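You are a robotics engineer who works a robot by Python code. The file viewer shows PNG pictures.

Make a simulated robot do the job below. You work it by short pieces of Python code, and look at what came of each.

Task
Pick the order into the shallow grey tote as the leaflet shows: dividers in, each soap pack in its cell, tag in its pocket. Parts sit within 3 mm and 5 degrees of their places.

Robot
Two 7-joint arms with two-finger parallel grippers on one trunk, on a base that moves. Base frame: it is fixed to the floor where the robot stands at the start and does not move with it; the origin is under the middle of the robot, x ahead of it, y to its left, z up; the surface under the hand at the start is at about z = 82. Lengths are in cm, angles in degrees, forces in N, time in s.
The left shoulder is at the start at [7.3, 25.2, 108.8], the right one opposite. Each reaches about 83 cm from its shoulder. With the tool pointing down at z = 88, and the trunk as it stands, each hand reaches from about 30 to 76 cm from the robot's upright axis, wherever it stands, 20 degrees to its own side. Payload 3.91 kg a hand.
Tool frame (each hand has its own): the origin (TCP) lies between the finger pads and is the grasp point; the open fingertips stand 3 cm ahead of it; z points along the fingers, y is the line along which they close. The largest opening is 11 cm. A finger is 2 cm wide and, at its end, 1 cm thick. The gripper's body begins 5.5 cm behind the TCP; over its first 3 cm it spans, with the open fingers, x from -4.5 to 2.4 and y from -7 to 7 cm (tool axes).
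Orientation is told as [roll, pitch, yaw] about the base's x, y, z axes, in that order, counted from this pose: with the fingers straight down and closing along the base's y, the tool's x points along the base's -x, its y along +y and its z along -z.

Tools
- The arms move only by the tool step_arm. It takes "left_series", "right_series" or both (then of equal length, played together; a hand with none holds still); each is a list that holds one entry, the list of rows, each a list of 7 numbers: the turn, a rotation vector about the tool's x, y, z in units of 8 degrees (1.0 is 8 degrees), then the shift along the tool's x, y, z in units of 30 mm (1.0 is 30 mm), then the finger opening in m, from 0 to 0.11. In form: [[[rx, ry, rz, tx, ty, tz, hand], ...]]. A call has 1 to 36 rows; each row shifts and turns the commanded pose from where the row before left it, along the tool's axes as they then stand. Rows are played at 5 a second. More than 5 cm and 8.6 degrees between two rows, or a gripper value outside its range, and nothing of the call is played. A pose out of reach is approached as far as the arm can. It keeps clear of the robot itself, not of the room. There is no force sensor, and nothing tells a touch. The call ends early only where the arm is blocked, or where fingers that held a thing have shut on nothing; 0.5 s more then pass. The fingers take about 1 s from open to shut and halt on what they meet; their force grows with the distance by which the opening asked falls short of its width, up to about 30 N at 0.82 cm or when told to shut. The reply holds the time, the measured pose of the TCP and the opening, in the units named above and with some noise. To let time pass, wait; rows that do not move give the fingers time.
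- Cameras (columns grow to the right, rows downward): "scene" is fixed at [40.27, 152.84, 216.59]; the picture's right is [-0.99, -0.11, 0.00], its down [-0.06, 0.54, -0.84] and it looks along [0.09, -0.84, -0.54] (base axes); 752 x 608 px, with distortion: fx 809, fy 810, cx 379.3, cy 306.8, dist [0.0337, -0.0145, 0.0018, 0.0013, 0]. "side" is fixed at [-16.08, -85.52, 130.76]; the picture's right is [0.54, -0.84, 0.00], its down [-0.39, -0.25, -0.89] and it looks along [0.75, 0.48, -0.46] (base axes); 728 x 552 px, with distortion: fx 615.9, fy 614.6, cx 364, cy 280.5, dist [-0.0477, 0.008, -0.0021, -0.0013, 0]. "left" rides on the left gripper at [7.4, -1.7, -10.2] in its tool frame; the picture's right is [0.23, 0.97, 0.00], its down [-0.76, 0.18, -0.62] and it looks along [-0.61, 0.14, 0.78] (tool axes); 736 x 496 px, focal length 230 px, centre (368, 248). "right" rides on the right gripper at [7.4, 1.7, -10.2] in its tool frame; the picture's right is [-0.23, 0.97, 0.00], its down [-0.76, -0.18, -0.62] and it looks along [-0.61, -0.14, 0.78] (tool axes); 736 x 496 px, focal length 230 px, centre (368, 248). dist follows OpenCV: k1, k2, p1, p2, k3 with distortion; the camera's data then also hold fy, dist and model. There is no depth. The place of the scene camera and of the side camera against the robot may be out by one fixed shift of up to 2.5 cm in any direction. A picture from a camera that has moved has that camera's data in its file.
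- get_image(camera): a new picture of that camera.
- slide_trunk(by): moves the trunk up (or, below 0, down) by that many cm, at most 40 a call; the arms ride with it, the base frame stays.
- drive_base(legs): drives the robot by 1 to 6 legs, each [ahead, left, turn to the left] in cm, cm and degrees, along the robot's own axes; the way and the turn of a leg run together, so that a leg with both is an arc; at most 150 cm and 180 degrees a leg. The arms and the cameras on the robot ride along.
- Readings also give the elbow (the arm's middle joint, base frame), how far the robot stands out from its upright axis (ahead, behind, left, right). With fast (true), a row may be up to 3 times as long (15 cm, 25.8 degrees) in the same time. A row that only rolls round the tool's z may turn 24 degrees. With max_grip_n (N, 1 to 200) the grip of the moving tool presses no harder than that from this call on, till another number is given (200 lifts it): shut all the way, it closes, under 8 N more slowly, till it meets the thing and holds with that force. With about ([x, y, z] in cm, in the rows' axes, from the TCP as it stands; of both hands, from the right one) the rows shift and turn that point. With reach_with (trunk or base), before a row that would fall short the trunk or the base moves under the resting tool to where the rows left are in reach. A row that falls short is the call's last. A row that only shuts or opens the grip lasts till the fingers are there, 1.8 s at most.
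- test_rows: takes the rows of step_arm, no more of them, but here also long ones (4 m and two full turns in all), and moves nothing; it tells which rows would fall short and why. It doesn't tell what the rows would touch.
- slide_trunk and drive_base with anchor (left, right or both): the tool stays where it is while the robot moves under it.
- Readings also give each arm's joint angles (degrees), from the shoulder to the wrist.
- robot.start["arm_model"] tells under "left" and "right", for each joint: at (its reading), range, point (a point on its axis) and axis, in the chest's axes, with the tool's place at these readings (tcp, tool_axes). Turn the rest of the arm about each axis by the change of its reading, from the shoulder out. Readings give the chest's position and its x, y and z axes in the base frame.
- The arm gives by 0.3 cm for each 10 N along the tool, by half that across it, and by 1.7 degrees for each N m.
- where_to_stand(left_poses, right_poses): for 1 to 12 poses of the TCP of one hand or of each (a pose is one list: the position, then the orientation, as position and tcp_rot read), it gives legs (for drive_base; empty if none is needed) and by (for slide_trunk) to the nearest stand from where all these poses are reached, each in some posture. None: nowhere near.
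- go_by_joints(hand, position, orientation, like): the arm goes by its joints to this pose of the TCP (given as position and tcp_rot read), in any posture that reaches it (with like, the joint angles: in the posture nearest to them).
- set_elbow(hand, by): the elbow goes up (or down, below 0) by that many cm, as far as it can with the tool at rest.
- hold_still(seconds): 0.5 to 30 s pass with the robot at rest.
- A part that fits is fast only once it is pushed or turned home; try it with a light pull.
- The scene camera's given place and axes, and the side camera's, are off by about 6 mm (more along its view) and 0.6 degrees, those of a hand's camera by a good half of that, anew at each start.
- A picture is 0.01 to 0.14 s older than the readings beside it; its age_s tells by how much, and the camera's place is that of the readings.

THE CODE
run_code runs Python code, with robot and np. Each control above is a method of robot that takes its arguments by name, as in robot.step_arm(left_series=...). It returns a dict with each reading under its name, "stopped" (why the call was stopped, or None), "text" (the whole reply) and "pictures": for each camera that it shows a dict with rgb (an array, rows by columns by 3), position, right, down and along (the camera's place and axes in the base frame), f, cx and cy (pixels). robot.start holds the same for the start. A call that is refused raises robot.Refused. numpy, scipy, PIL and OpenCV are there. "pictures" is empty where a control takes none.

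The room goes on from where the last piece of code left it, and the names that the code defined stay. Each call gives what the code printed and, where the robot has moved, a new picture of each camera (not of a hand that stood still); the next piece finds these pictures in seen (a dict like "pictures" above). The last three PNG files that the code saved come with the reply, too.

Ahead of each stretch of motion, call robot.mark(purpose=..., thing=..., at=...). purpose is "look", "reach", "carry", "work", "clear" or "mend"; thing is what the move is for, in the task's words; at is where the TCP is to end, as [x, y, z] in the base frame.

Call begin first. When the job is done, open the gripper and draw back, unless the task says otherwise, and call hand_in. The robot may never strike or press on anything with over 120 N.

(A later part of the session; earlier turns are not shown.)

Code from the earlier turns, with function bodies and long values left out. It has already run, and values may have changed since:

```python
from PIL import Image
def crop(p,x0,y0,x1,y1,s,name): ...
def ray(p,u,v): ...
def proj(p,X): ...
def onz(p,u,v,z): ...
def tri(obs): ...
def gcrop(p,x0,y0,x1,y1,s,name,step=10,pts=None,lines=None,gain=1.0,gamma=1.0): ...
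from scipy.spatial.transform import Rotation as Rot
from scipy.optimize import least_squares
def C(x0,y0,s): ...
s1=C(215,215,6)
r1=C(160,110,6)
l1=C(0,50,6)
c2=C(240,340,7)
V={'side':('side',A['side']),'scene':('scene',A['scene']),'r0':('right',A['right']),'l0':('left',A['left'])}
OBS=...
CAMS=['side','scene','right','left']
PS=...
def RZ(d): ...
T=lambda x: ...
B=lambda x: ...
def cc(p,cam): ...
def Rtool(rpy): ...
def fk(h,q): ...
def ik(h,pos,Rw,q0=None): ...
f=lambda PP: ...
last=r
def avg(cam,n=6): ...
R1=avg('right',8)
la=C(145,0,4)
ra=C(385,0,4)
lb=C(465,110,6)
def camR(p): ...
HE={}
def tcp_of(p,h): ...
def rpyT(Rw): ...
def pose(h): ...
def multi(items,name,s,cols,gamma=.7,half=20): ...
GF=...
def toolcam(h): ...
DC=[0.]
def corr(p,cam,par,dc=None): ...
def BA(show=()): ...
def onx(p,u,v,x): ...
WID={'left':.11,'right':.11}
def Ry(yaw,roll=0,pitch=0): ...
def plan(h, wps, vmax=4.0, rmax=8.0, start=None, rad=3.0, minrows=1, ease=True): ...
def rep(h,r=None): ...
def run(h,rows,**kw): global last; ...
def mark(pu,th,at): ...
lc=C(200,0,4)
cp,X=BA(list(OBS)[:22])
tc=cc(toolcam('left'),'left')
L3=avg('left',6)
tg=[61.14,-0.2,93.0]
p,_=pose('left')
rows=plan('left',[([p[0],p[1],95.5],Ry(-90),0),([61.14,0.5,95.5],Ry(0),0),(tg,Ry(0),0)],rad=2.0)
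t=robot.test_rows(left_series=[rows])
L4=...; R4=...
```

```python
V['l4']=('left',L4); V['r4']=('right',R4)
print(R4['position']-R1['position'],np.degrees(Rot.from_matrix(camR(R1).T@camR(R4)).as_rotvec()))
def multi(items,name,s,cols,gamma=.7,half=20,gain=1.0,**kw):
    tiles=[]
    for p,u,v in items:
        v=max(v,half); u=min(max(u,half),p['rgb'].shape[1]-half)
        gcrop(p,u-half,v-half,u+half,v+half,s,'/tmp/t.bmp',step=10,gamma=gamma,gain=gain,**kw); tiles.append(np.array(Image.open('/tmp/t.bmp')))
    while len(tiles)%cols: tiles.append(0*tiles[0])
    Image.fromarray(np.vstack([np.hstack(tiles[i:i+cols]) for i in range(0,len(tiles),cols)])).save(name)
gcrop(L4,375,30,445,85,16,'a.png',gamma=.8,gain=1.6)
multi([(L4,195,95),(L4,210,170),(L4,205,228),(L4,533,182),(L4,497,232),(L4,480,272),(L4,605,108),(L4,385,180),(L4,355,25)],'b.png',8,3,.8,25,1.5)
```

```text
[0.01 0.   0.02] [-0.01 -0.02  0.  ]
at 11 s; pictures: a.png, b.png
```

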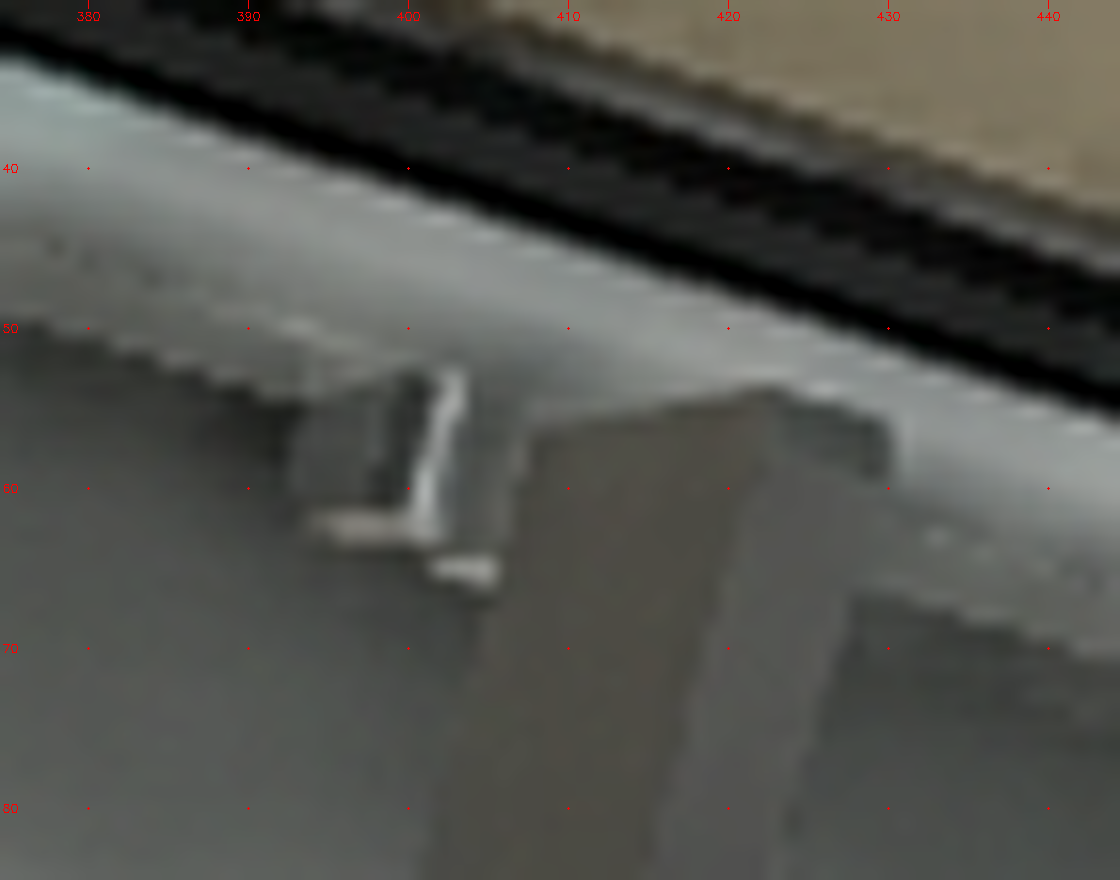

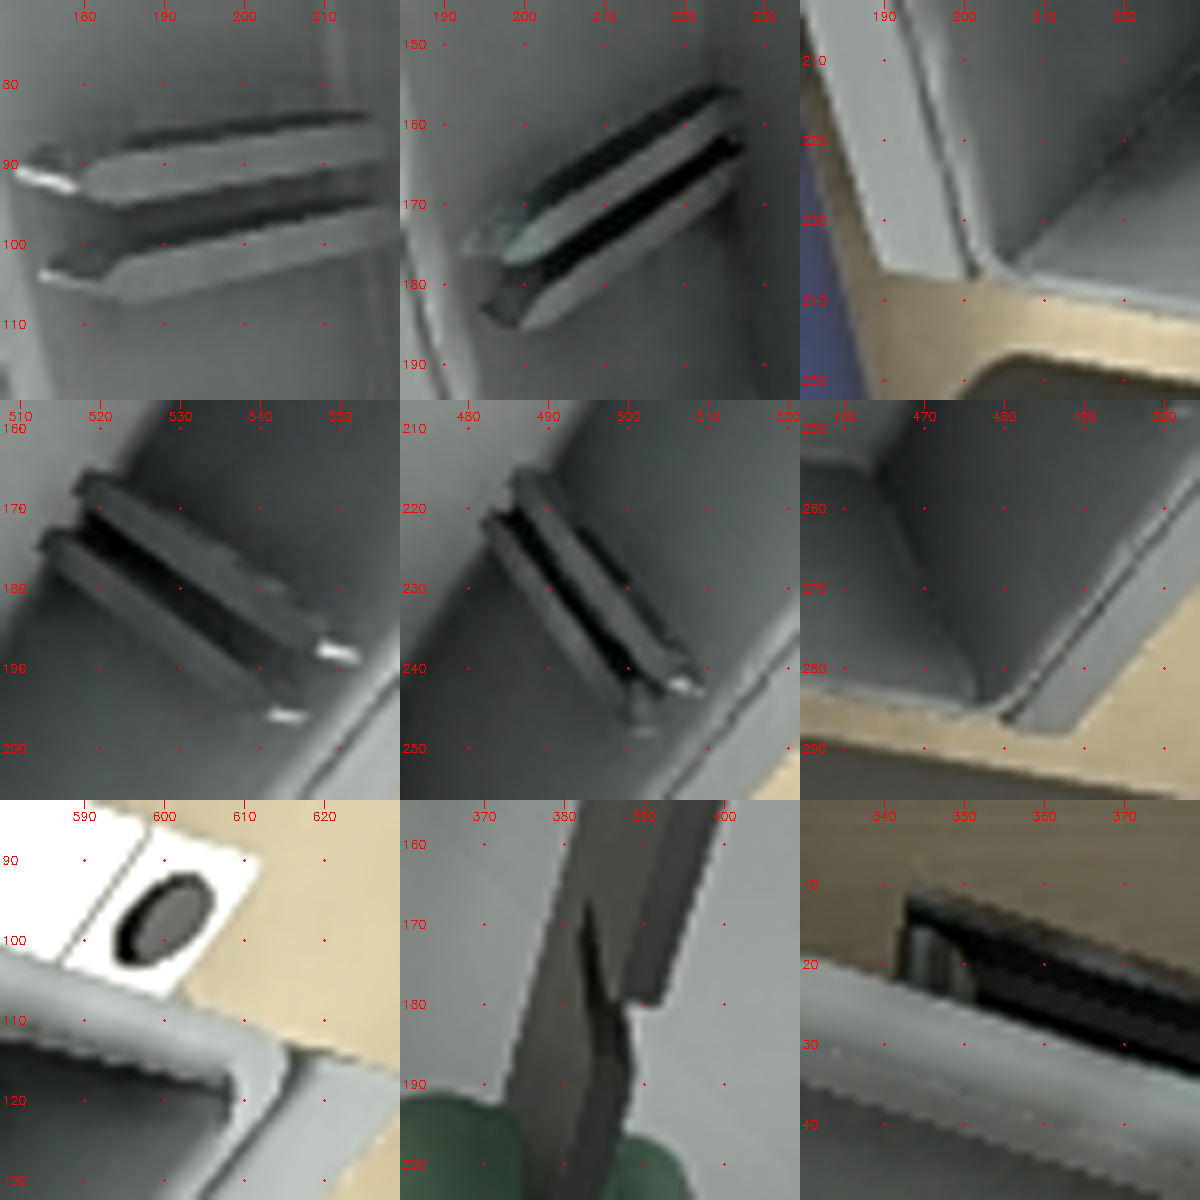

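```python
ld=C(130,0,3)
G={ # name:(obs)
'gRn1':dict(l4=(175.3,92),l1=la(166,330),r1=ra(122,434)),'gRn2':dict(l4=(178.3,104.6),l1=la(172,363),r1=ra(125,457)),
'gRf1':dict(l4=(195.3,176.3),l1=la(211,546),r1=ra(137,581)),'gRf2':dict(l4=(197.3,184.6),l1=la(218,568),r1=ra(139,598)),
'gLn1':dict(l4=(549.7,188),l1=la(1108,575),r1=ra(1003,206)),'gLn2':dict(l4=(543.3,196),l1=la(1098,596),r1=ra(993,236)),
'gLf1':dict(l4=(507.3,242.3),r1=ra(927,411)),'gLf2':dict(l4=(502,248),l1=la(1041,757),r1=ra(917,432)),
'gN1':dict(l4=(401.8,57.8),l1=la(669,255),r1=ra(549,137)),'gN2':dict(l1=la(699,259),r1=ra(577,130)),
'gF1':dict(l1=la(638,792)),'gF2':dict(l1=la(655,797)),
'fFR':dict(l4=ld(305,628),l1=la(311,668),r0=r1(286,648),r1=ra(146,690)),'fFL':dict(l4=ld(1004,766),l1=la(991,817),r1=ra(783,550),side=s1(680,268)),
'fNL':dict(l4=ld(1286,325)),
}
OBS.update(G)
OBS['sNL']['l4']=(600.6,97.4); OBS['D2Rb']['l4']=ld(1384,713); OBS['D1Rb']['l4']=ld(1286,808); OBS['D1R']['l4']=ld(1360,888)
for k in ['tNR','tNL','tFL','tFR']: OBS.pop(k,None)
OBS['rimNL']=dict(l4=(613,116),l1=la(1186,384),l0=l1(672,702)); OBS['rimFL']=dict(l4=(479,285),l1=la(1007,882),r1=ra(880,586)); OBS['rimFR']=dict(l4=(203.8,236.3),l1=la(233,721),r1=ra(140,741)); OBS['rimNR']=dict(l1=la(96,66),r1=ra(98,251))
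PAR=dict(a0=61.14,b0=-.2,psi=0,zr=86.6,g=.36,d=2.63,Lb=13.05,La=7.65,zf=82.4,Ia=7.85,Ib=13.3,zs=83.9,Sa=9.05,Sb=14.35,zt=87.0,Ta=8,Tb=13.45,zp=89.35,
         sx=2.26,sz=-6.38,sy1=2.49,sy2=4.53,wx=.96,wy=5.54,wz=2.95,dc=-.5,fl=1,fr=1)
def TP(q,a,b,z): return B(np.array([q['a0'],q['b0'],0])+RZ(q['psi'])@np.array([a,b,z]))
def model(q):
    M={}
    for s,sb in (('R',-1),('L',1)):
        for n,sa in (('n',-1),('f',1)):
            for i,sg in ((1,-1),(2,1)): M[f'g{s}{n}{i}']=(sa*q['d']+sg*q['g'],sb*q['Lb'],q['zr'])
        for n,sa in (('N',-1),('F',1)):
            M[f'f{n}{s}']=(sa*q['Ia'],sb*q['Ib'],q['zf']); M[f's{n}{s}']=(sa*q['Sa'],sb*q['Sb'],q['zs']); M[f'rim{n}{s}']=(sa*q['Ta'],sb*q['Tb'],q['zt'])
    for n,sa in (('N',-1),('F',1)):
        for i,sg in ((1,-1),(2,1)): M[f'g{n}{i}']=(sa*q['La'],sg*q['g'],q['zr'])
    arr=B(np.array(list(M.values()))@RZ(q['psi']).T+[q['a0'],q['b0'],0])
    return dict(zip(M,arr))
def BA(show=(),sv=.03,sf=1e-4):
    M0=model(PAR); names=[k for k in OBS if len(OBS[k])>1 and k not in M0]; X0=[tri([(V[c][1],*uv) for c,uv in OBS[k].items()])[0] for k in names]
    hv=[v for v in V if V[v][0] in HE]; pk=list(PAR); n1=24+len(pk); n2=n1+6*len(hv)
    def un(x): return x[:24].reshape(4,6),dict(zip(pk,x[24:n1])),dict(zip(hv,x[n1:n2].reshape(-1,6))),dict(zip(names,x[n2:].reshape(-1,3)))
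    def cam(v,cp,q,vp):
        c,p=V[v]; W=corr(p,c,cp[CAMS.index(c)]+vp.get(v,0),q['dc'])
        if c in HE: W['f']=W['f']*q['f'+c[0]]
        return W
    def res(x):
        cp,q,vp,X=un(x); X.update(model(q)); out=[]
        for h in GF:
            W=corr(toolcam(h),h,cp[CAMS.index(h)],q['dc']); W['f']*=q['f'+h[0]]
            out+=list(np.ravel(proj(W,[[q['sx'],y,q['sz']] for y in (-q['sy2'],-q['sy1'],q['sy1'],q['sy2'])])-GF[h]['scr'])/1.0)
            out+=list(np.ravel(proj(W,[[sx*q['wx'],sy*q['wy'],q['wz']] for sy in (-1,1) for sx in (1,-1)])-GF[h]['tip'])/.6)
        out+=[(q['wx']-1)/.15,(q['wy']-5.55)/.07,(q['wz']-3)/.1,(q['dc']+.25)/.5,(q['fl']-1)/sf,(q['fr']-1)/sf]
        for v in V:
            ks=[k for k in OBS if v in OBS[k] and k in X]
            if ks: out+=list(np.ravel(proj(cam(v,cp,q,vp),[X[k] for k in ks])-np.array([OBS[k][v] for k in ks]))/0.4)
        for i,c in enumerate(CAMS): out+=list(cp[i,:3]/(1.5 if i<2 else .5))+list(cp[i,3:]/(.6 if i<2 else .4))
        for v in hv: out+=list(vp[v][:3]/sv)+list(vp[v][3:]/(2*sv))
        out+=[(X[k][2]-q['zp'])/.03 for k in names if k[:-2] in PS]
        zz=np.array([X[k][2] for k in ['D1R','D1L','D2R','D2L','D3R','D3L']]); out+=list((zz-zz.mean())/.03)
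        return np.array(out)
    s=least_squares(res,np.r_[np.ravel(globals()['cp']),[PAR[k] for k in pk],np.zeros(6*len(hv)),np.ravel(X0)],loss='soft_l1',f_scale=2,max_nfev=12)
    cp_,q,vp,X=un(s.x); X.update(model(q))
    print(cp_,s.cost); print({k:round(float(x),3) for k,x in q.items()}); print({k:x.round(2).tolist() for k,x in vp.items()})
    W={v:cam(v,cp_,q,vp) for v in V}
    for k in show: print(k,T(X[k]),{v:np.round(proj(W[v],X[k])[0]-uv,1).tolist() for v,uv in OBS[k].items()})
    return cp_,q,X,W
import time; t0=time.time()
o1=BA(list(G)+['sNL','sNR','sFL','D3L','D3R','D2R','D2L','D1R','D1L','D2Rb','TgL','TgR','rk1','rk2']); print(time.time()-t0)
o2=BA(sv=.15,sf=.01)
```

```text
[[ 0.55 -0.04  1.4   0.06  0.03 -0.44]
 [-1.56  1.4   0.94  0.23  0.43 -0.07]
 [ 0.07 -0.35  0.59  0.39 -0.23 -0.3 ]
 [-0.53  0.57 -0.47  0.42  0.18  0.02]] 2180.796121142762
{'a0': 61.136, 'b0': -0.205, 'psi': -0.007, 'zr': 87.023, 'g': 0.346, 'd': 2.69, 'Lb': 13.248, 'La': 7.684, 'zf': 82.489, 'Ia': 7.724, 'Ib': 13.346, 'zs': 84.601, 'Sa': 9.068, 'Sb': 14.359, 'zt': 87.097, 'Ta': 8.069, 'Tb': 13.513, 'zp': 90.948, 'sx': 2.294, 'sz': -6.708, 'sy1': 2.581, 'sy2': 4.719, 'wx': 0.979, 'wy': 5.696, 'wz': 2.858, 'dc': -0.657, 'fl': 1.0, 'fr': 1.009}
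{'r0': [0.19, 0.05, -0.24, -0.21, -0.22, -0.02], 'l0': [-0.01, 0.06, 0.0, -0.07, -0.04, -0.05], 'l1': [0.06, 0.02, -0.07, -0.06, 0.11, 0.15], 'r1': [-0.0, 0.01, -0.06, 0.0, 0.09, -0.04], 'l2': [-0.08, 0.09, -0.03, -0.05, -0.03, 0.01], 'l3': [0.04, -0.02, -0.06, 0.04, 0.03, 0.01], 'l4': [0.04, -0.06, -0.03, 0.02, 0.11, 0.01], 'r4': [-0.0, 0.0, 0.0, 0.0, -0.0, -0.0]}
gRn1 [ 58.1  -13.45  87.02] {'l4': [0.5, -0.0], 'l1': [0.1, 0.1], 'r1': [-1.5, -0.2]}
gRn2 [ 58.79 -13.45  87.02] {'l4': [0.5, 0.3], 'l1': [0.2, -0.4], 'r1': [-1.7, -0.2]}
gRf1 [ 63.48 -13.45  87.02] {'l4': [-0.3, -0.4], 'l1': [-0.2, -0.3], 'r1': [-1.4, 3.8]}
gRf2 [ 64.17 -13.45  87.02] {'l4': [-0.3, -0.1], 'l1': [-0.8, 0.2], 'r1': [-1.5, 4.2]}
gLn1 [58.1  13.04 87.02] {'l4': [-0.6, -0.9], 'l1': [-0.7, -0.4], 'r1': [2.0, -1.0]}
gLn2 [58.79 13.04 87.02] {'l4': [-0.3, -0.9], 'l1': [-0.2, 0.1], 'r1': [1.8, -1.2]}
gLf1 [63.48 13.04 87.02] {'l4': [0.4, -1.0], 'r1': [1.8, -0.5]}
gLf2 [64.17 13.04 87.02] {'l4': [1.3, -0.9], 'l1': [-0.1, -0.4], 'r1': [2.1, 0.2]}
gN1 [53.45 -0.55 87.02] {'l4': [-0.1, 1.8], 'l1': [0.8, -0.0], 'r1': [-0.1, -0.5]}
gN2 [53.45  0.14 87.02] {'l1': [0.1, 1.0], 'r1': [-0.6, -0.6]}
gF1 [68.82 -0.55 87.02] {'l1': [-0.8, 0.4]}
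gF2 [68.82  0.14 87.02] {'l1': [-0.2, 0.2]}
fFR [ 68.86 -13.55  82.49] {'l4': [-0.7, -0.5], 'l1': [-0.8, -0.1], 'r0': [0.9, -3.3], 'r1': [-5.5, 0.3]}
fFL [68.86 13.14 82.49] {'l4': [-0.4, -1.2], 'l1': [0.1, -0.7], 'r1': [0.8, -0.9], 'side': [2.3, 7.1]}
fNL [53.41 13.14 82.49] {'l4': [-2.1, 2.8]}
sNL [52.07 14.15 84.6 ] {'side': [2.2, 5.1], 'r0': [0.3, -0.5], 'l0': [-0.3, 1.0], 'scene': [-0.4, 1.7], 'l1': [-0.4, 0.5], 'l4': [0.8, 0.5]}
sNR [ 52.07 -14.56  84.6 ] {'side': [1.5, 6.7], 'r0': [0.6, -1.0], 'l1': [-1.7, 0.2], 'r1': [0.3, -0.7]}
sFL [70.21 14.15 84.6 ] {'l0': [-1.4, 1.7], 'scene': [-0.9, 1.3]}
D3L [57.93 46.62 87.87] {'scene': [-0.3, -0.6], 'side': [1.8, 1.2], 'r0': [3.8, 2.1], 'l1': [4.0, 0.9], 'l2': [-1.2, 3.5]}
D3R [57.9  31.27 87.55] {'scene': [-0.9, 0.9], 'side': [1.0, 2.8], 'l1': [4.7, 0.2], 'l2': [-2.1, 2.7]}
D2R [62.52 25.16 88.18] {'scene': [1.9, -1.4], 'side': [-0.1, 1.1], 'r0': [0.0, 0.3], 'l1': [2.3, -0.7]}
D2L [62.68 51.5  87.91] {'scene': [1.7, -1.2], 'side': [1.2, 1.7], 'r0': [2.7, 1.2], 'l1': [2.4, -0.8]}
D1R [67.64 25.22 87.89] {'scene': [1.5, -0.4], 'side': [1.1, 3.0], 'r0': [-0.1, 0.4], 'l4': [6.0, 1.7]}
D1L [67.53 51.67 87.9 ] {'scene': [1.7, -0.7], 'side': [0.7, 1.8], 'l1': [3.4, -0.7]}
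D2Rb [62.74 25.08 83.69] {'scene': [1.4, -1.0], 'side': [1.2, 2.2], 'r0': [-0.5, -0.5], 'l1': [-1.5, -1.1], 'l4': [4.0, 0.8]}
TgL [53.23 42.59 88.66] {'scene': [-1.7, 1.7], 'side': [3.1, 2.9], 'l1': [0.8, 1.9], 'l2': [3.2, -1.6], 'l3': [-0.0, -0.0]}
TgR [53.09 35.44 88.72] {'scene': [-1.0, 0.9], 'side': [1.9, 2.9], 'r0': [2.3, -0.2], 'l1': [1.6, 0.5], 'l2': [-0.6, 3.4]}
rk1 [51.9  45.04 83.33] {'l2': [2.9, -1.2], 'l3': [3.0, -0.9], 'l1': [-6.6, -1.8]}
rk2 [63.02 44.99 83.51] {'l2': [-0.6, -0.2], 'l3': [-4.1, -0.7], 'l1': [-4.8, -1.7]}
1.651158332824707
[[ 0.65  0.27  1.2  -0.25 -0.06 -0.12]
 [-1.54  1.4   0.96  0.2   0.43 -0.15]
 [-0.13 -0.28  1.13  0.46 -0.2  -0.28]
 [-0.39  0.45 -0.01  0.55  0.1  -0.09]] 5315.934899950572
{'a0': 61.068, 'b0': -0.22, 'psi': 0.001, 'zr': 86.725, 'g': 0.345, 'd': 2.674, 'Lb': 13.186, 'La': 7.668, 'zf': 82.412, 'Ia': 7.812, 'Ib': 13.331, 'zs': 83.956, 'Sa': 9.064, 'Sb': 14.335, 'zt': 87.022, 'Ta': 7.993, 'Tb': 13.461, 'zp': 89.619, 'sx': 2.268, 'sz': -6.467, 'sy1': 2.497, 'sy2': 4.545, 'wx': 0.964, 'wy': 5.594, 'wz': 2.93, 'dc': -0.538, 'fl': 0.986, 'fr': 0.981}
{'r0': [-0.02, 0.11, -0.11, -0.09, -0.12, -0.06], 'l0': [0.02, 0.01, 0.03, -0.01, 0.03, -0.0], 'l1': [0.07, 0.05, 0.02, -0.04, 0.05, 0.05], 'r1': [-0.07, 0.09, 0.14, -0.1, -0.1, -0.0], 'l2': [-0.02, 0.02, -0.02, -0.01, -0.0, 0.0], 'l3': [0.02, -0.03, -0.04, 0.01, 0.01, 0.0], 'l4': [0.04, -0.07, -0.04, 0.02, 0.03, 0.01], 'r4': [-0.0, 0.0, -0.0, 0.0, 0.0, 0.0]}
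at 11 s; pictures: none, as the robot has not moved
```

```python
import scipy.optimize as so
def least_squares(f,x0,**kw):
    if 'max_nfev' in kw:
        s=so.least_squares(f,x0,method='lm',x_scale='jac')
        return so.least_squares(f,s.x,loss='soft_l1',f_scale=2,x_scale='jac',max_nfev=15)
    return so.least_squares(f,x0,**kw)
t0=time.time()
o1=BA(list(G)+['sNL','sNR','sFL','D3L','D3R','D2R','D2L','D1R','D1L','D2Rb','TgL','TgR','rk1','rk2']); print(time.time()-t0)
o2=BA(sv=.03,sf=.01)
o3=BA(sv=.15)
```

```text
[[ 0.98  1.12  0.97 -0.14  0.16 -0.17]
 [-0.47  1.34  0.99 -0.04  0.07  0.18]
 [-0.13 -0.44  0.97  0.22  0.15 -0.22]
 [-0.44  0.35 -0.05  0.09  0.09 -0.18]] 161.07263758897196
{'a0': 61.274, 'b0': -0.237, 'psi': 0.102, 'zr': 86.817, 'g': 0.341, 'd': 2.663, 'Lb': 13.088, 'La': 7.648, 'zf': 82.351, 'Ia': 7.769, 'Ib': 13.166, 'zs': 83.905, 'Sa': 9.007, 'Sb': 14.413, 'zt': 86.929, 'Ta': 8.023, 'Tb': 13.471, 'zp': 89.413, 'sx': 2.319, 'sz': -6.402, 'sy1': 2.505, 'sy2': 4.567, 'wx': 0.964, 'wy': 5.571, 'wz': 2.963, 'dc': -0.256, 'fl': 1.0, 'fr': 1.0}
{'r0': [0.0, -0.03, -0.0, 0.08, 0.02, 0.06], 'l0': [0.0, -0.0, -0.0, 0.0, -0.0, 0.01], 'l1': [0.03, 0.0, -0.01, 0.04, 0.04, 0.07], 'r1': [-0.01, 0.03, 0.01, -0.08, -0.02, -0.06], 'l2': [0.03, 0.04, 0.02, -0.07, 0.02, 0.01], 'l3': [0.01, -0.01, -0.0, 0.02, 0.02, -0.02], 'l4': [0.02, -0.02, -0.0, 0.01, 0.02, -0.07], 'r4': [0.0, -0.0, 0.0, 0.0, 0.0, 0.0]}
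gRn1 [ 58.29 -13.33  86.82] {'l4': [0.0, -0.2], 'l1': [0.7, 0.1], 'r1': [0.4, -0.1]}
gRn2 [ 58.98 -13.33  86.82] {'l4': [0.1, 0.1], 'l1': [0.7, -0.5], 'r1': [0.1, -0.2]}
gRf1 [ 63.62 -13.32  86.82] {'l4': [-0.3, -0.4], 'l1': [0.4, -0.4], 'r1': [0.2, 3.5]}
gRf2 [ 64.3  -13.32  86.82] {'l4': [-0.3, -0.2], 'l1': [-0.1, 0.1], 'r1': [0.1, 3.9]}
gLn1 [58.25 12.85 86.82] {'l4': [0.0, -0.3], 'l1': [-0.9, -0.3], 'r1': [0.2, -0.1]}
gLn2 [58.93 12.85 86.82] {'l4': [0.2, -0.3], 'l1': [-0.4, 0.2], 'r1': [-0.0, -0.4]}
gLf1 [63.57 12.86 86.82] {'l4': [0.5, -0.4], 'r1': [0.1, -0.2]}
gLf2 [64.26 12.86 86.82] {'l4': [1.4, -0.4], 'l1': [-0.3, -0.4], 'r1': [0.4, 0.3]}
gN1 [53.63 -0.59 86.82] {'l4': [-0.1, 0.4], 'l1': [0.7, -0.6], 'r1': [0.5, -0.1]}
gN2 [53.63  0.09 86.82] {'l1': [-0.0, 0.4], 'r1': [-0.1, -0.1]}
gF1 [68.92 -0.56 86.82] {'l1': [-0.7, 0.5]}
gF2 [68.92  0.12 86.82] {'l1': [-0.1, 0.3]}
fFR [ 69.07 -13.39  82.35] {'l4': [-0.0, 0.3], 'l1': [0.1, 0.5], 'r0': [0.2, -0.7], 'r1': [-4.1, 0.5]}
fFL [69.02 12.94 82.35] {'l4': [-0.8, -0.2], 'l1': [-0.1, -0.1], 'r1': [-0.9, -0.2], 'side': [-0.2, -0.4]}
fNL [53.48 12.92 82.35] {'l4': [0.3, 0.8]}
sNL [52.24 14.16 83.91] {'side': [0.0, 0.2], 'r0': [-0.1, 0.3], 'l0': [0.2, -0.1], 'scene': [0.4, -0.1], 'l1': [0.3, 0.3], 'l4': [-0.1, -0.2]}
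sNR [ 52.29 -14.67  83.91] {'side': [-0.2, 0.1], 'r0': [0.1, -0.0], 'l1': [-0.4, 0.0], 'r1': [0.2, 0.2]}
sFL [70.25 14.19 83.91] {'l0': [-0.1, -0.1], 'scene': [0.3, -0.1]}
D3L [58.2  46.69 86.57] {'scene': [0.1, -0.0], 'side': [0.0, -0.0], 'r0': [0.1, 0.1], 'l1': [-0.1, -0.0], 'l2': [-0.0, -0.0]}
D3R [58.26 31.01 86.54] {'scene': [0.0, -0.5], 'side': [0.0, 0.5], 'l1': [0.6, 0.3], 'l2': [-0.1, 0.3]}
D2R [63.25 25.59 86.56] {'scene': [0.0, -0.1], 'side': [-0.2, 0.0], 'r0': [-0.3, -0.2], 'l1': [0.2, 0.3]}
D2L [63.21 52.12 86.58] {'scene': [-0.1, 0.3], 'side': [-0.1, -0.2], 'r0': [0.1, -0.0], 'l1': [-0.3, -0.1]}
D1R [68.32 25.68 86.58] {'scene': [-0.2, 0.1], 'side': [0.2, 0.4], 'r0': [0.0, 0.4], 'l4': [0.1, -0.3]}
D1L [68.23 52.13 86.57] {'scene': [-0.0, 0.2], 'side': [-0.1, -0.1], 'l1': [-0.1, -0.1]}
D2Rb [63.3  25.71 82.29] {'scene': [-0.4, 0.1], 'side': [-0.0, -0.5], 'r0': [0.2, -0.2], 'l1': [-0.5, -0.1], 'l4': [0.1, -0.1]}
TgL [53.2  42.31 87.87] {'scene': [0.5, 0.3], 'side': [0.1, 0.1], 'l1': [0.2, -0.0], 'l2': [0.3, -0.2], 'l3': [-0.1, 0.2]}
TgR [53.24 35.36 87.85] {'scene': [-0.1, -0.2], 'side': [-0.3, -0.1], 'r0': [-0.0, -1.0], 'l1': [0.2, 0.0], 'l2': [0.3, 0.1]}
rk1 [52.04 44.82 83.64] {'l2': [-0.3, -0.0], 'l3': [0.2, 0.0], 'l1': [0.1, -0.0]}
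rk2 [62.96 44.89 83.69] {'l2': [-0.0, 0.2], 'l3': [0.1, -0.1], 'l1': [0.0, -0.1]}
3.2851479053497314
[[ 0.99  1.16  1.08 -0.11  0.15 -0.19]
 [-0.41  1.29  1.11 -0.06  0.05  0.18]
 [-0.14 -0.45  0.95  0.22  0.16 -0.22]
 [-0.43  0.34 -0.04  0.08  0.08 -0.19]] 160.40802741130145
{'a0': 61.289, 'b0': -0.228, 'psi': 0.11, 'zr': 86.8, 'g': 0.341, 'd': 2.664, 'Lb': 13.089, 'La': 7.649, 'zf': 82.338, 'Ia': 7.768, 'Ib': 13.161, 'zs': 83.89, 'Sa': 9.005, 'Sb': 14.41, 'zt': 86.913, 'Ta': 8.024, 'Tb': 13.471, 'zp': 89.387, 'sx': 2.334, 'sz': -6.407, 'sy1': 2.497, 'sy2': 4.554, 'wx': 0.963, 'wy': 5.564, 'wz': 2.962, 'dc': -0.28, 'fl': 1.0, 'fr': 1.002}
{'r0': [0.0, -0.04, -0.02, 0.07, 0.01, 0.05], 'l0': [0.0, -0.0, -0.0, 0.01, -0.01, 0.01], 'l1': [0.03, -0.0, -0.01, 0.04, 0.04, 0.07], 'r1': [-0.0, 0.03, 0.0, -0.07, -0.0, -0.06], 'l2': [0.03, 0.04, 0.02, -0.07, 0.02, 0.01], 'l3': [0.01, -0.01, -0.0, 0.02, 0.02, -0.02], 'l4': [0.02, -0.02, 0.0, 0.01, 0.02, -0.07], 'r4': [0.0, -0.0, 0.0, 0.0, -0.0, -0.0]}
[[ 0.84  1.32  0.93 -0.07  0.22 -0.12]
 [-0.67  1.25  1.04 -0.07  0.14  0.28]
 [-0.11 -0.44  0.94  0.22  0.06 -0.2 ]
 [-0.44  0.34 -0.09  0.04 -0.   -0.17]] 143.9117397475498
{'a0': 61.24, 'b0': -0.269, 'psi': 0.075, 'zr': 86.772, 'g': 0.342, 'd': 2.67, 'Lb': 13.123, 'La': 7.669, 'zf': 82.294, 'Ia': 7.786, 'Ib': 13.2, 'zs': 83.854, 'Sa': 9.03, 'Sb': 14.444, 'zt': 86.889, 'Ta': 8.042, 'Tb': 13.506, 'zp': 89.344, 'sx': 2.284, 'sz': -6.39, 'sy1': 2.53, 'sy2': 4.613, 'wx': 0.966, 'wy': 5.581, 'wz': 2.965, 'dc': -0.242, 'fl': 1.0, 'fr': 1.0}
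{'r0': [-0.03, -0.12, -0.02, 0.03, 0.09, 0.14], 'l0': [0.05, -0.02, 0.02, -0.0, 0.09, 0.09], 'l1': [0.06, 0.04, -0.0, 0.19, 0.05, 0.1], 'r1': [0.04, 0.19, -0.14, -0.02, -0.14, -0.28], 'l2': [0.09, 0.03, 0.06, -0.16, -0.04, -0.1], 'l3': [0.01, 0.01, 0.07, 0.06, 0.14, -0.13], 'l4': [0.04, -0.08, -0.01, 0.0, 0.03, -0.1], 'r4': [0.0, -0.0, 0.0, 0.0, 0.0, 0.0]}
at 11 s; pictures: none, as the robot has not moved
```

```python
for k in ['gRf1','gRf2','fFR']: OBS[k].pop('r1')
cp,PAR,X,W=BA()
DC[0]=PAR['dc']
w=W['l4']; print('cam',T(w['position']))
p,Rm=pose('left'); print(p)
ztop=p[2]-(87.3-X['D3L'][2]); zb=ztop-4.28
print('div top',T(onz(w,422.3,53.5,ztop)),T(onz(w,430.5,56,ztop)),'bot',T(onz(w,407.6,56.5,zb)))
print('slot',T(onz(w,387.3,179.7,ztop)),T(onz(w,392.2,180.5,ztop)),T(onz(w,386.3,187,ztop)))
print('ridge',T(onz(w,403,52.5,PAR['zr'])),T(onz(w,400.8,63,PAR['zr'])))
print('floor line',T(onz(w,380,50.6,82.35)),T(onz(w,440,69.5,82.35)),'outer top',T(onz(w,400,40.9,86.95)),'inner top',T(onz(w,380,44,86.95)))
print('far wall outer',T(onz(w,225,240,86.95)),T(onz(w,460,283.5,86.95)))
w2=W['l2']; z=X['D3L'][2]
print([T(onz(w2,*lc(*uv),z)) for uv in [(836,222),(735,602),(731,623),(665,876),(660,892),(614,1065)]])
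```

```text
[[ 1.    1.13  0.93 -0.14  0.15 -0.16]
 [-0.48  1.33  0.97 -0.04  0.07  0.18]
 [-0.13 -0.44  0.97  0.23  0.14 -0.2 ]
 [-0.44  0.35 -0.05  0.11  0.09 -0.19]] 109.98793026403523
{'a0': 61.285, 'b0': -0.242, 'psi': 0.112, 'zr': 86.816, 'g': 0.341, 'd': 2.672, 'Lb': 13.094, 'La': 7.659, 'zf': 82.258, 'Ia': 7.808, 'Ib': 13.234, 'zs': 83.901, 'Sa': 9.019, 'Sb': 14.415, 'zt': 86.923, 'Ta': 8.03, 'Tb': 13.478, 'zp': 89.4, 'sx': 2.314, 'sz': -6.399, 'sy1': 2.505, 'sy2': 4.568, 'wx': 0.964, 'wy': 5.57, 'wz': 2.963, 'dc': -0.258, 'fl': 1.0, 'fr': 1.0}
{'r0': [0.0, -0.03, -0.01, 0.07, 0.02, 0.05], 'l0': [0.0, -0.0, 0.0, 0.0, -0.0, 0.01], 'l1': [0.03, 0.0, -0.02, 0.03, 0.04, 0.07], 'r1': [-0.01, 0.02, 0.02, -0.07, -0.02, -0.05], 'l2': [0.03, 0.04, 0.02, -0.07, 0.02, 0.01], 'l3': [0.01, -0.01, -0.0, 0.02, 0.02, -0.02], 'l4': [0.02, -0.01, -0.01, 0.01, 0.02, -0.07], 'r4': [-0.0, 0.0, -0.0, 0.0, 0.0, -0.0]}
cam [ 54.33  -2.32 103.49]
[61.4  -0.3  93.02]
div top [53.55 -0.46 92.28] [53.54 -0.13 92.28] bot [53.54 -0.44 88.  ]
slot [58.51 -0.34 92.28] [58.49 -0.09 92.28] [58.9  -0.28 92.28]
ridge [53.38 -0.6  86.82] [53.84 -0.58 86.82]
floor line [53.4  -1.74 82.35] [53.39  2.77 82.35] outer top [52.97 -0.93 86.95] inner top [53.34 -1.93 86.95]
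far wall outer [ 69.28 -11.92  86.95] [69.48 11.16 86.95]
[array([58.2 , 46.69, 86.56]), array([58.2 , 41.75, 86.56]), array([58.23, 41.41, 86.56]), array([58.26, 36.37, 86.56]), array([58.25, 35.98, 86.56]), array([58.26, 31.06, 86.56])]
at 11 s; pictures: none, as the robot has not moved
```

```python
mark('carry','short divider',[61.32,-0.26,87.3])
run('left',plan('left',[([61.32,-0.26,92.2],Ry(.11),0)],vmax=1.0))
run('left',plan('left',[([61.32,-0.26,90.8],Ry(.11),0)],vmax=.7))
L5=avg('left',4); R5=avg('right',4)
gcrop(L5,330,10,490,210,6,'a.png',gamma=.8,gain=1.5)
gcrop(R5,470,0,600,190,6,'b.png',gamma=.8,gain=1.5)
```

```text
left at [61.29 -0.06 92.18] [-0.08 -0.12  0.16] ('read', array([61.39, -0.25, 92.12]), [-0.1, 0.0, -33.5], 'w', 0.23, 'q', [120.8, 25.6, -85.8, 113.3, 91.7, -93.7, 87.8], 'stop', None, 'chest', [16.34, -18.9, 109.69], 't', 11.5)
left at [61.25 -0.38 90.87] [-0.05 -0.09  0.2 ] ('read', array([61.28, -0.45, 90.77]), [-0.1, 0.0, -33.5], 'w', 0.23, 'q', [119.4, 25.3, -86.8, 113.4, 89.9, -92.8, 88.1], 'stop', None, 'chest', [16.35, -18.9, 109.68], 't', 12.1)
at 12 s; pictures: scene, left, side, a.png, b.png
```

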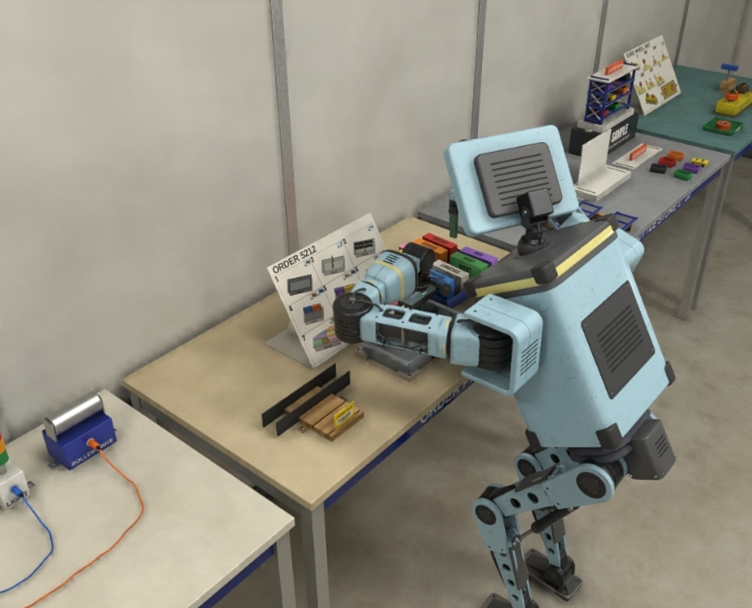

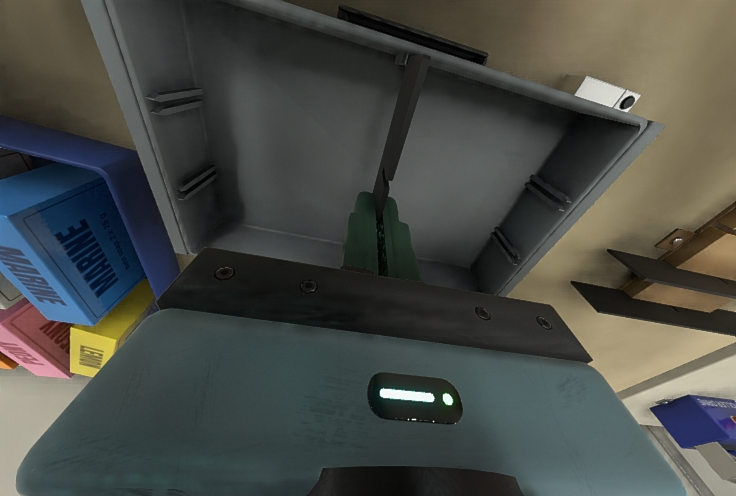

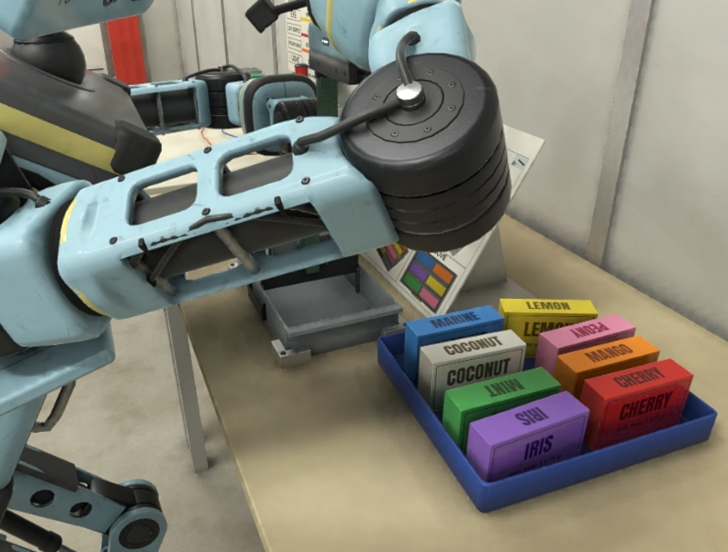

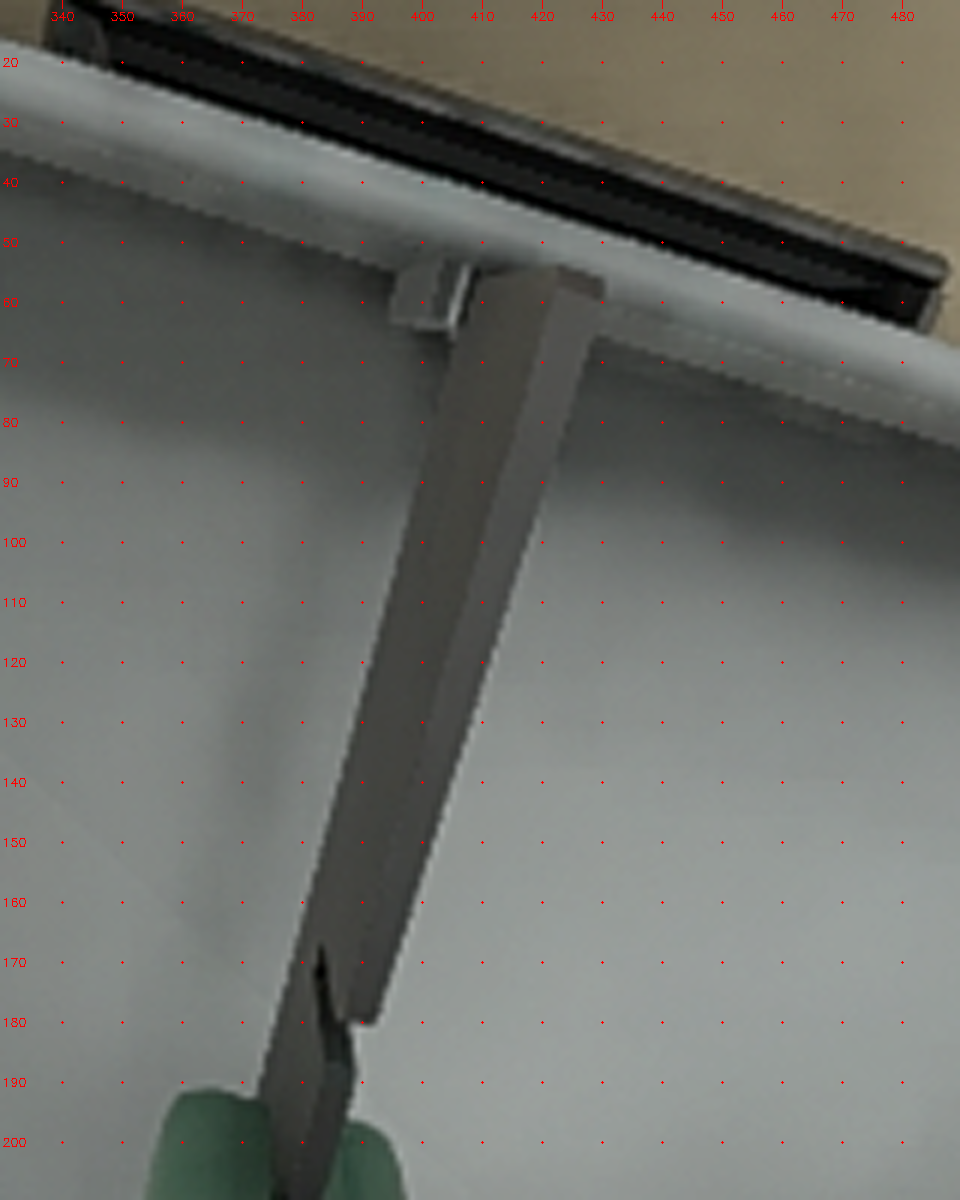

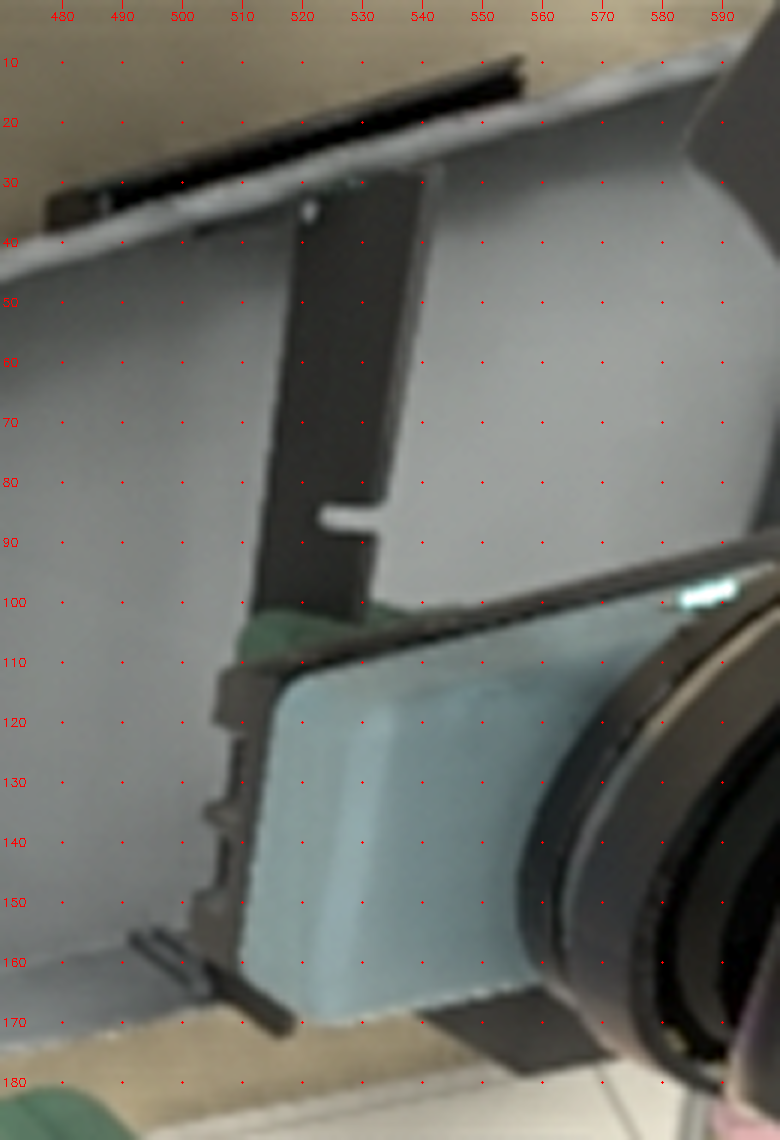

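```python
w=cc(L5,'left'); print(pose('left')[0], T(tcp_of(L5,'left')[0]))
print('ridge',T(onz(w,407.5,53.5,PAR['zr'])),T(onz(w,404.8,65,PAR['zr'])))
w=cc(L4,'left');print('ridge4',T(onz(w,403,52.5,PAR['zr'])),T(onz(w,400.8,63,PAR['zr'])))
M=model(PAR); MP=np.array(list(M.values()))
w=cc(L5,'left')
multi([(w,160,103),(w,188,190),(w,565,203),(w,513,255),(w,630,108),(w,410,58)],'a.png',10,3,.8,20,1.5,pts=MP)
S5=avg('side',6); gcrop(S5,240,245,400,345,7,'b.png',gamma=.7,step=0)
print({k:(v['position'],v['age_s']) for k,v in last['pictures'].items()},L5['position'])
```

```text
[61.25 -0.38 90.87] [61.25 -0.38 90.87]
ridge [53.35 -0.69 86.82] [53.8  -0.68 86.82]
ridge4 [53.4  -0.6  86.82] [53.86 -0.58 86.82]
{} [ 43.72 -31.52 101.08]
at 12 s; pictures: a.png, b.png
```

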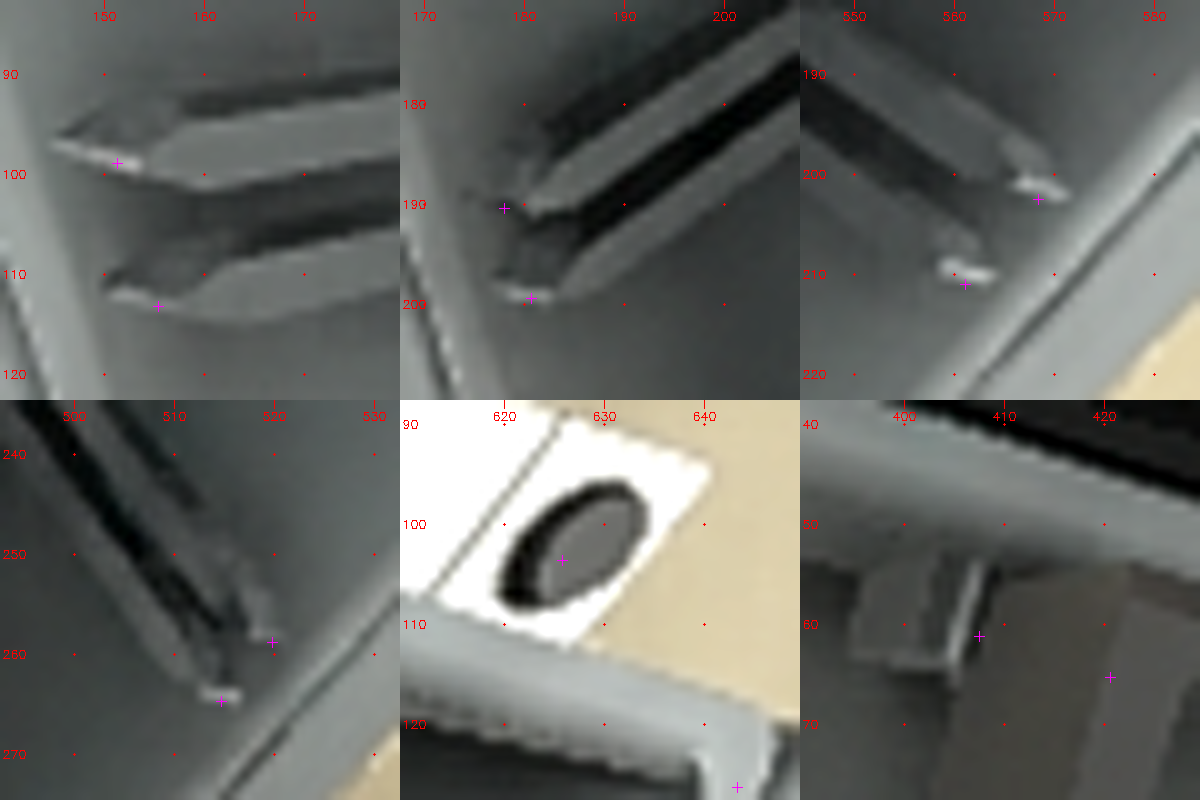

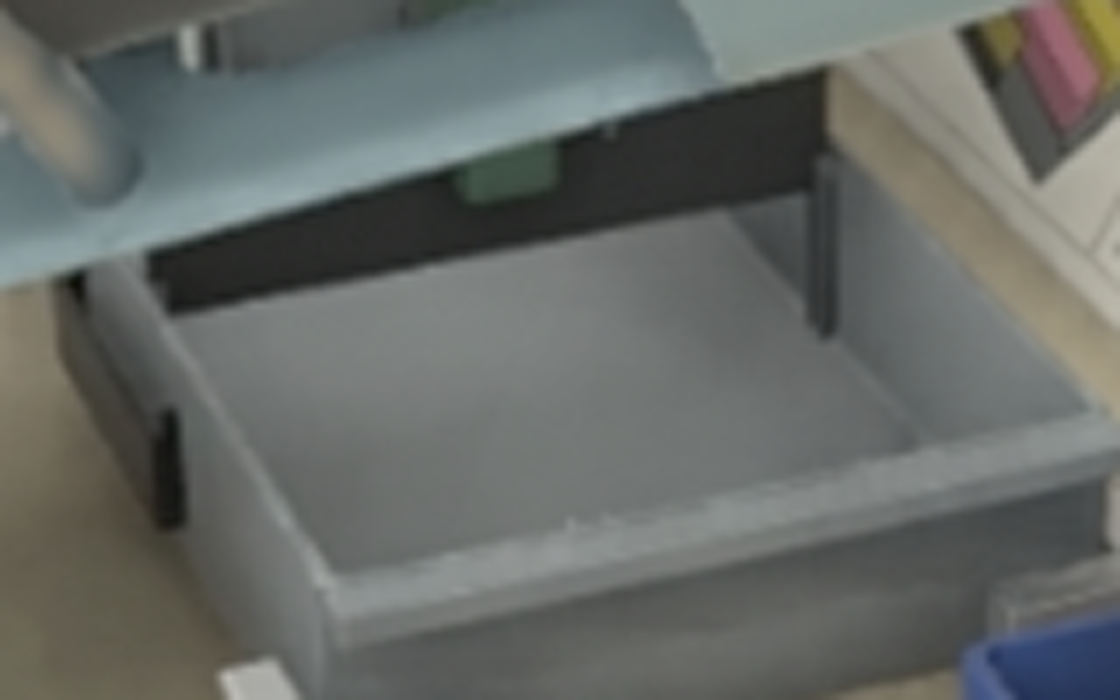

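```python
def rel(h,d,n=1,w=None,Rm=None):
    Rm=pose(h)[1] if Rm is None else Rm
    t=Rm.T@np.array(d,float)/3/n
    return [[0.,0.,0.,*map(float,t),WID[h] if w is None else w] for i in range(n)]
mark('work','short divider',[61.3,-0.3,87.1])
run('left',rel('left',[0.02,0.06,-3.2],4)+rel('left',[0,0,-0.65],2))
L6=avg('left',4); R6=avg('right',4); S6=avg('side',4)
gcrop(L6,330,10,490,210,5,'a.png',gamma=.8,gain=1.5)
gcrop(R6,470,0,600,190,5,'b.png',gamma=.8,gain=1.5)
gcrop(S6,240,245,400,345,7,'c.png',gamma=.7,step=0)
```

```text
left at [61.12 -0.42 87.24] [0.11 0.06 0.04] ('read', array([61.14, -0.39, 87.19]), [0.1, 0.1, -33.6], 'w', 0.23, 'q', [115.8, 25.3, -89.2, 113.1, 85.7, -90.5, 87.7], 'stop', None, 'chest', [16.32, -18.89, 109.69], 't', 13.6)
at 14 s; pictures: scene, left, side, a.png, b.png, c.png
```

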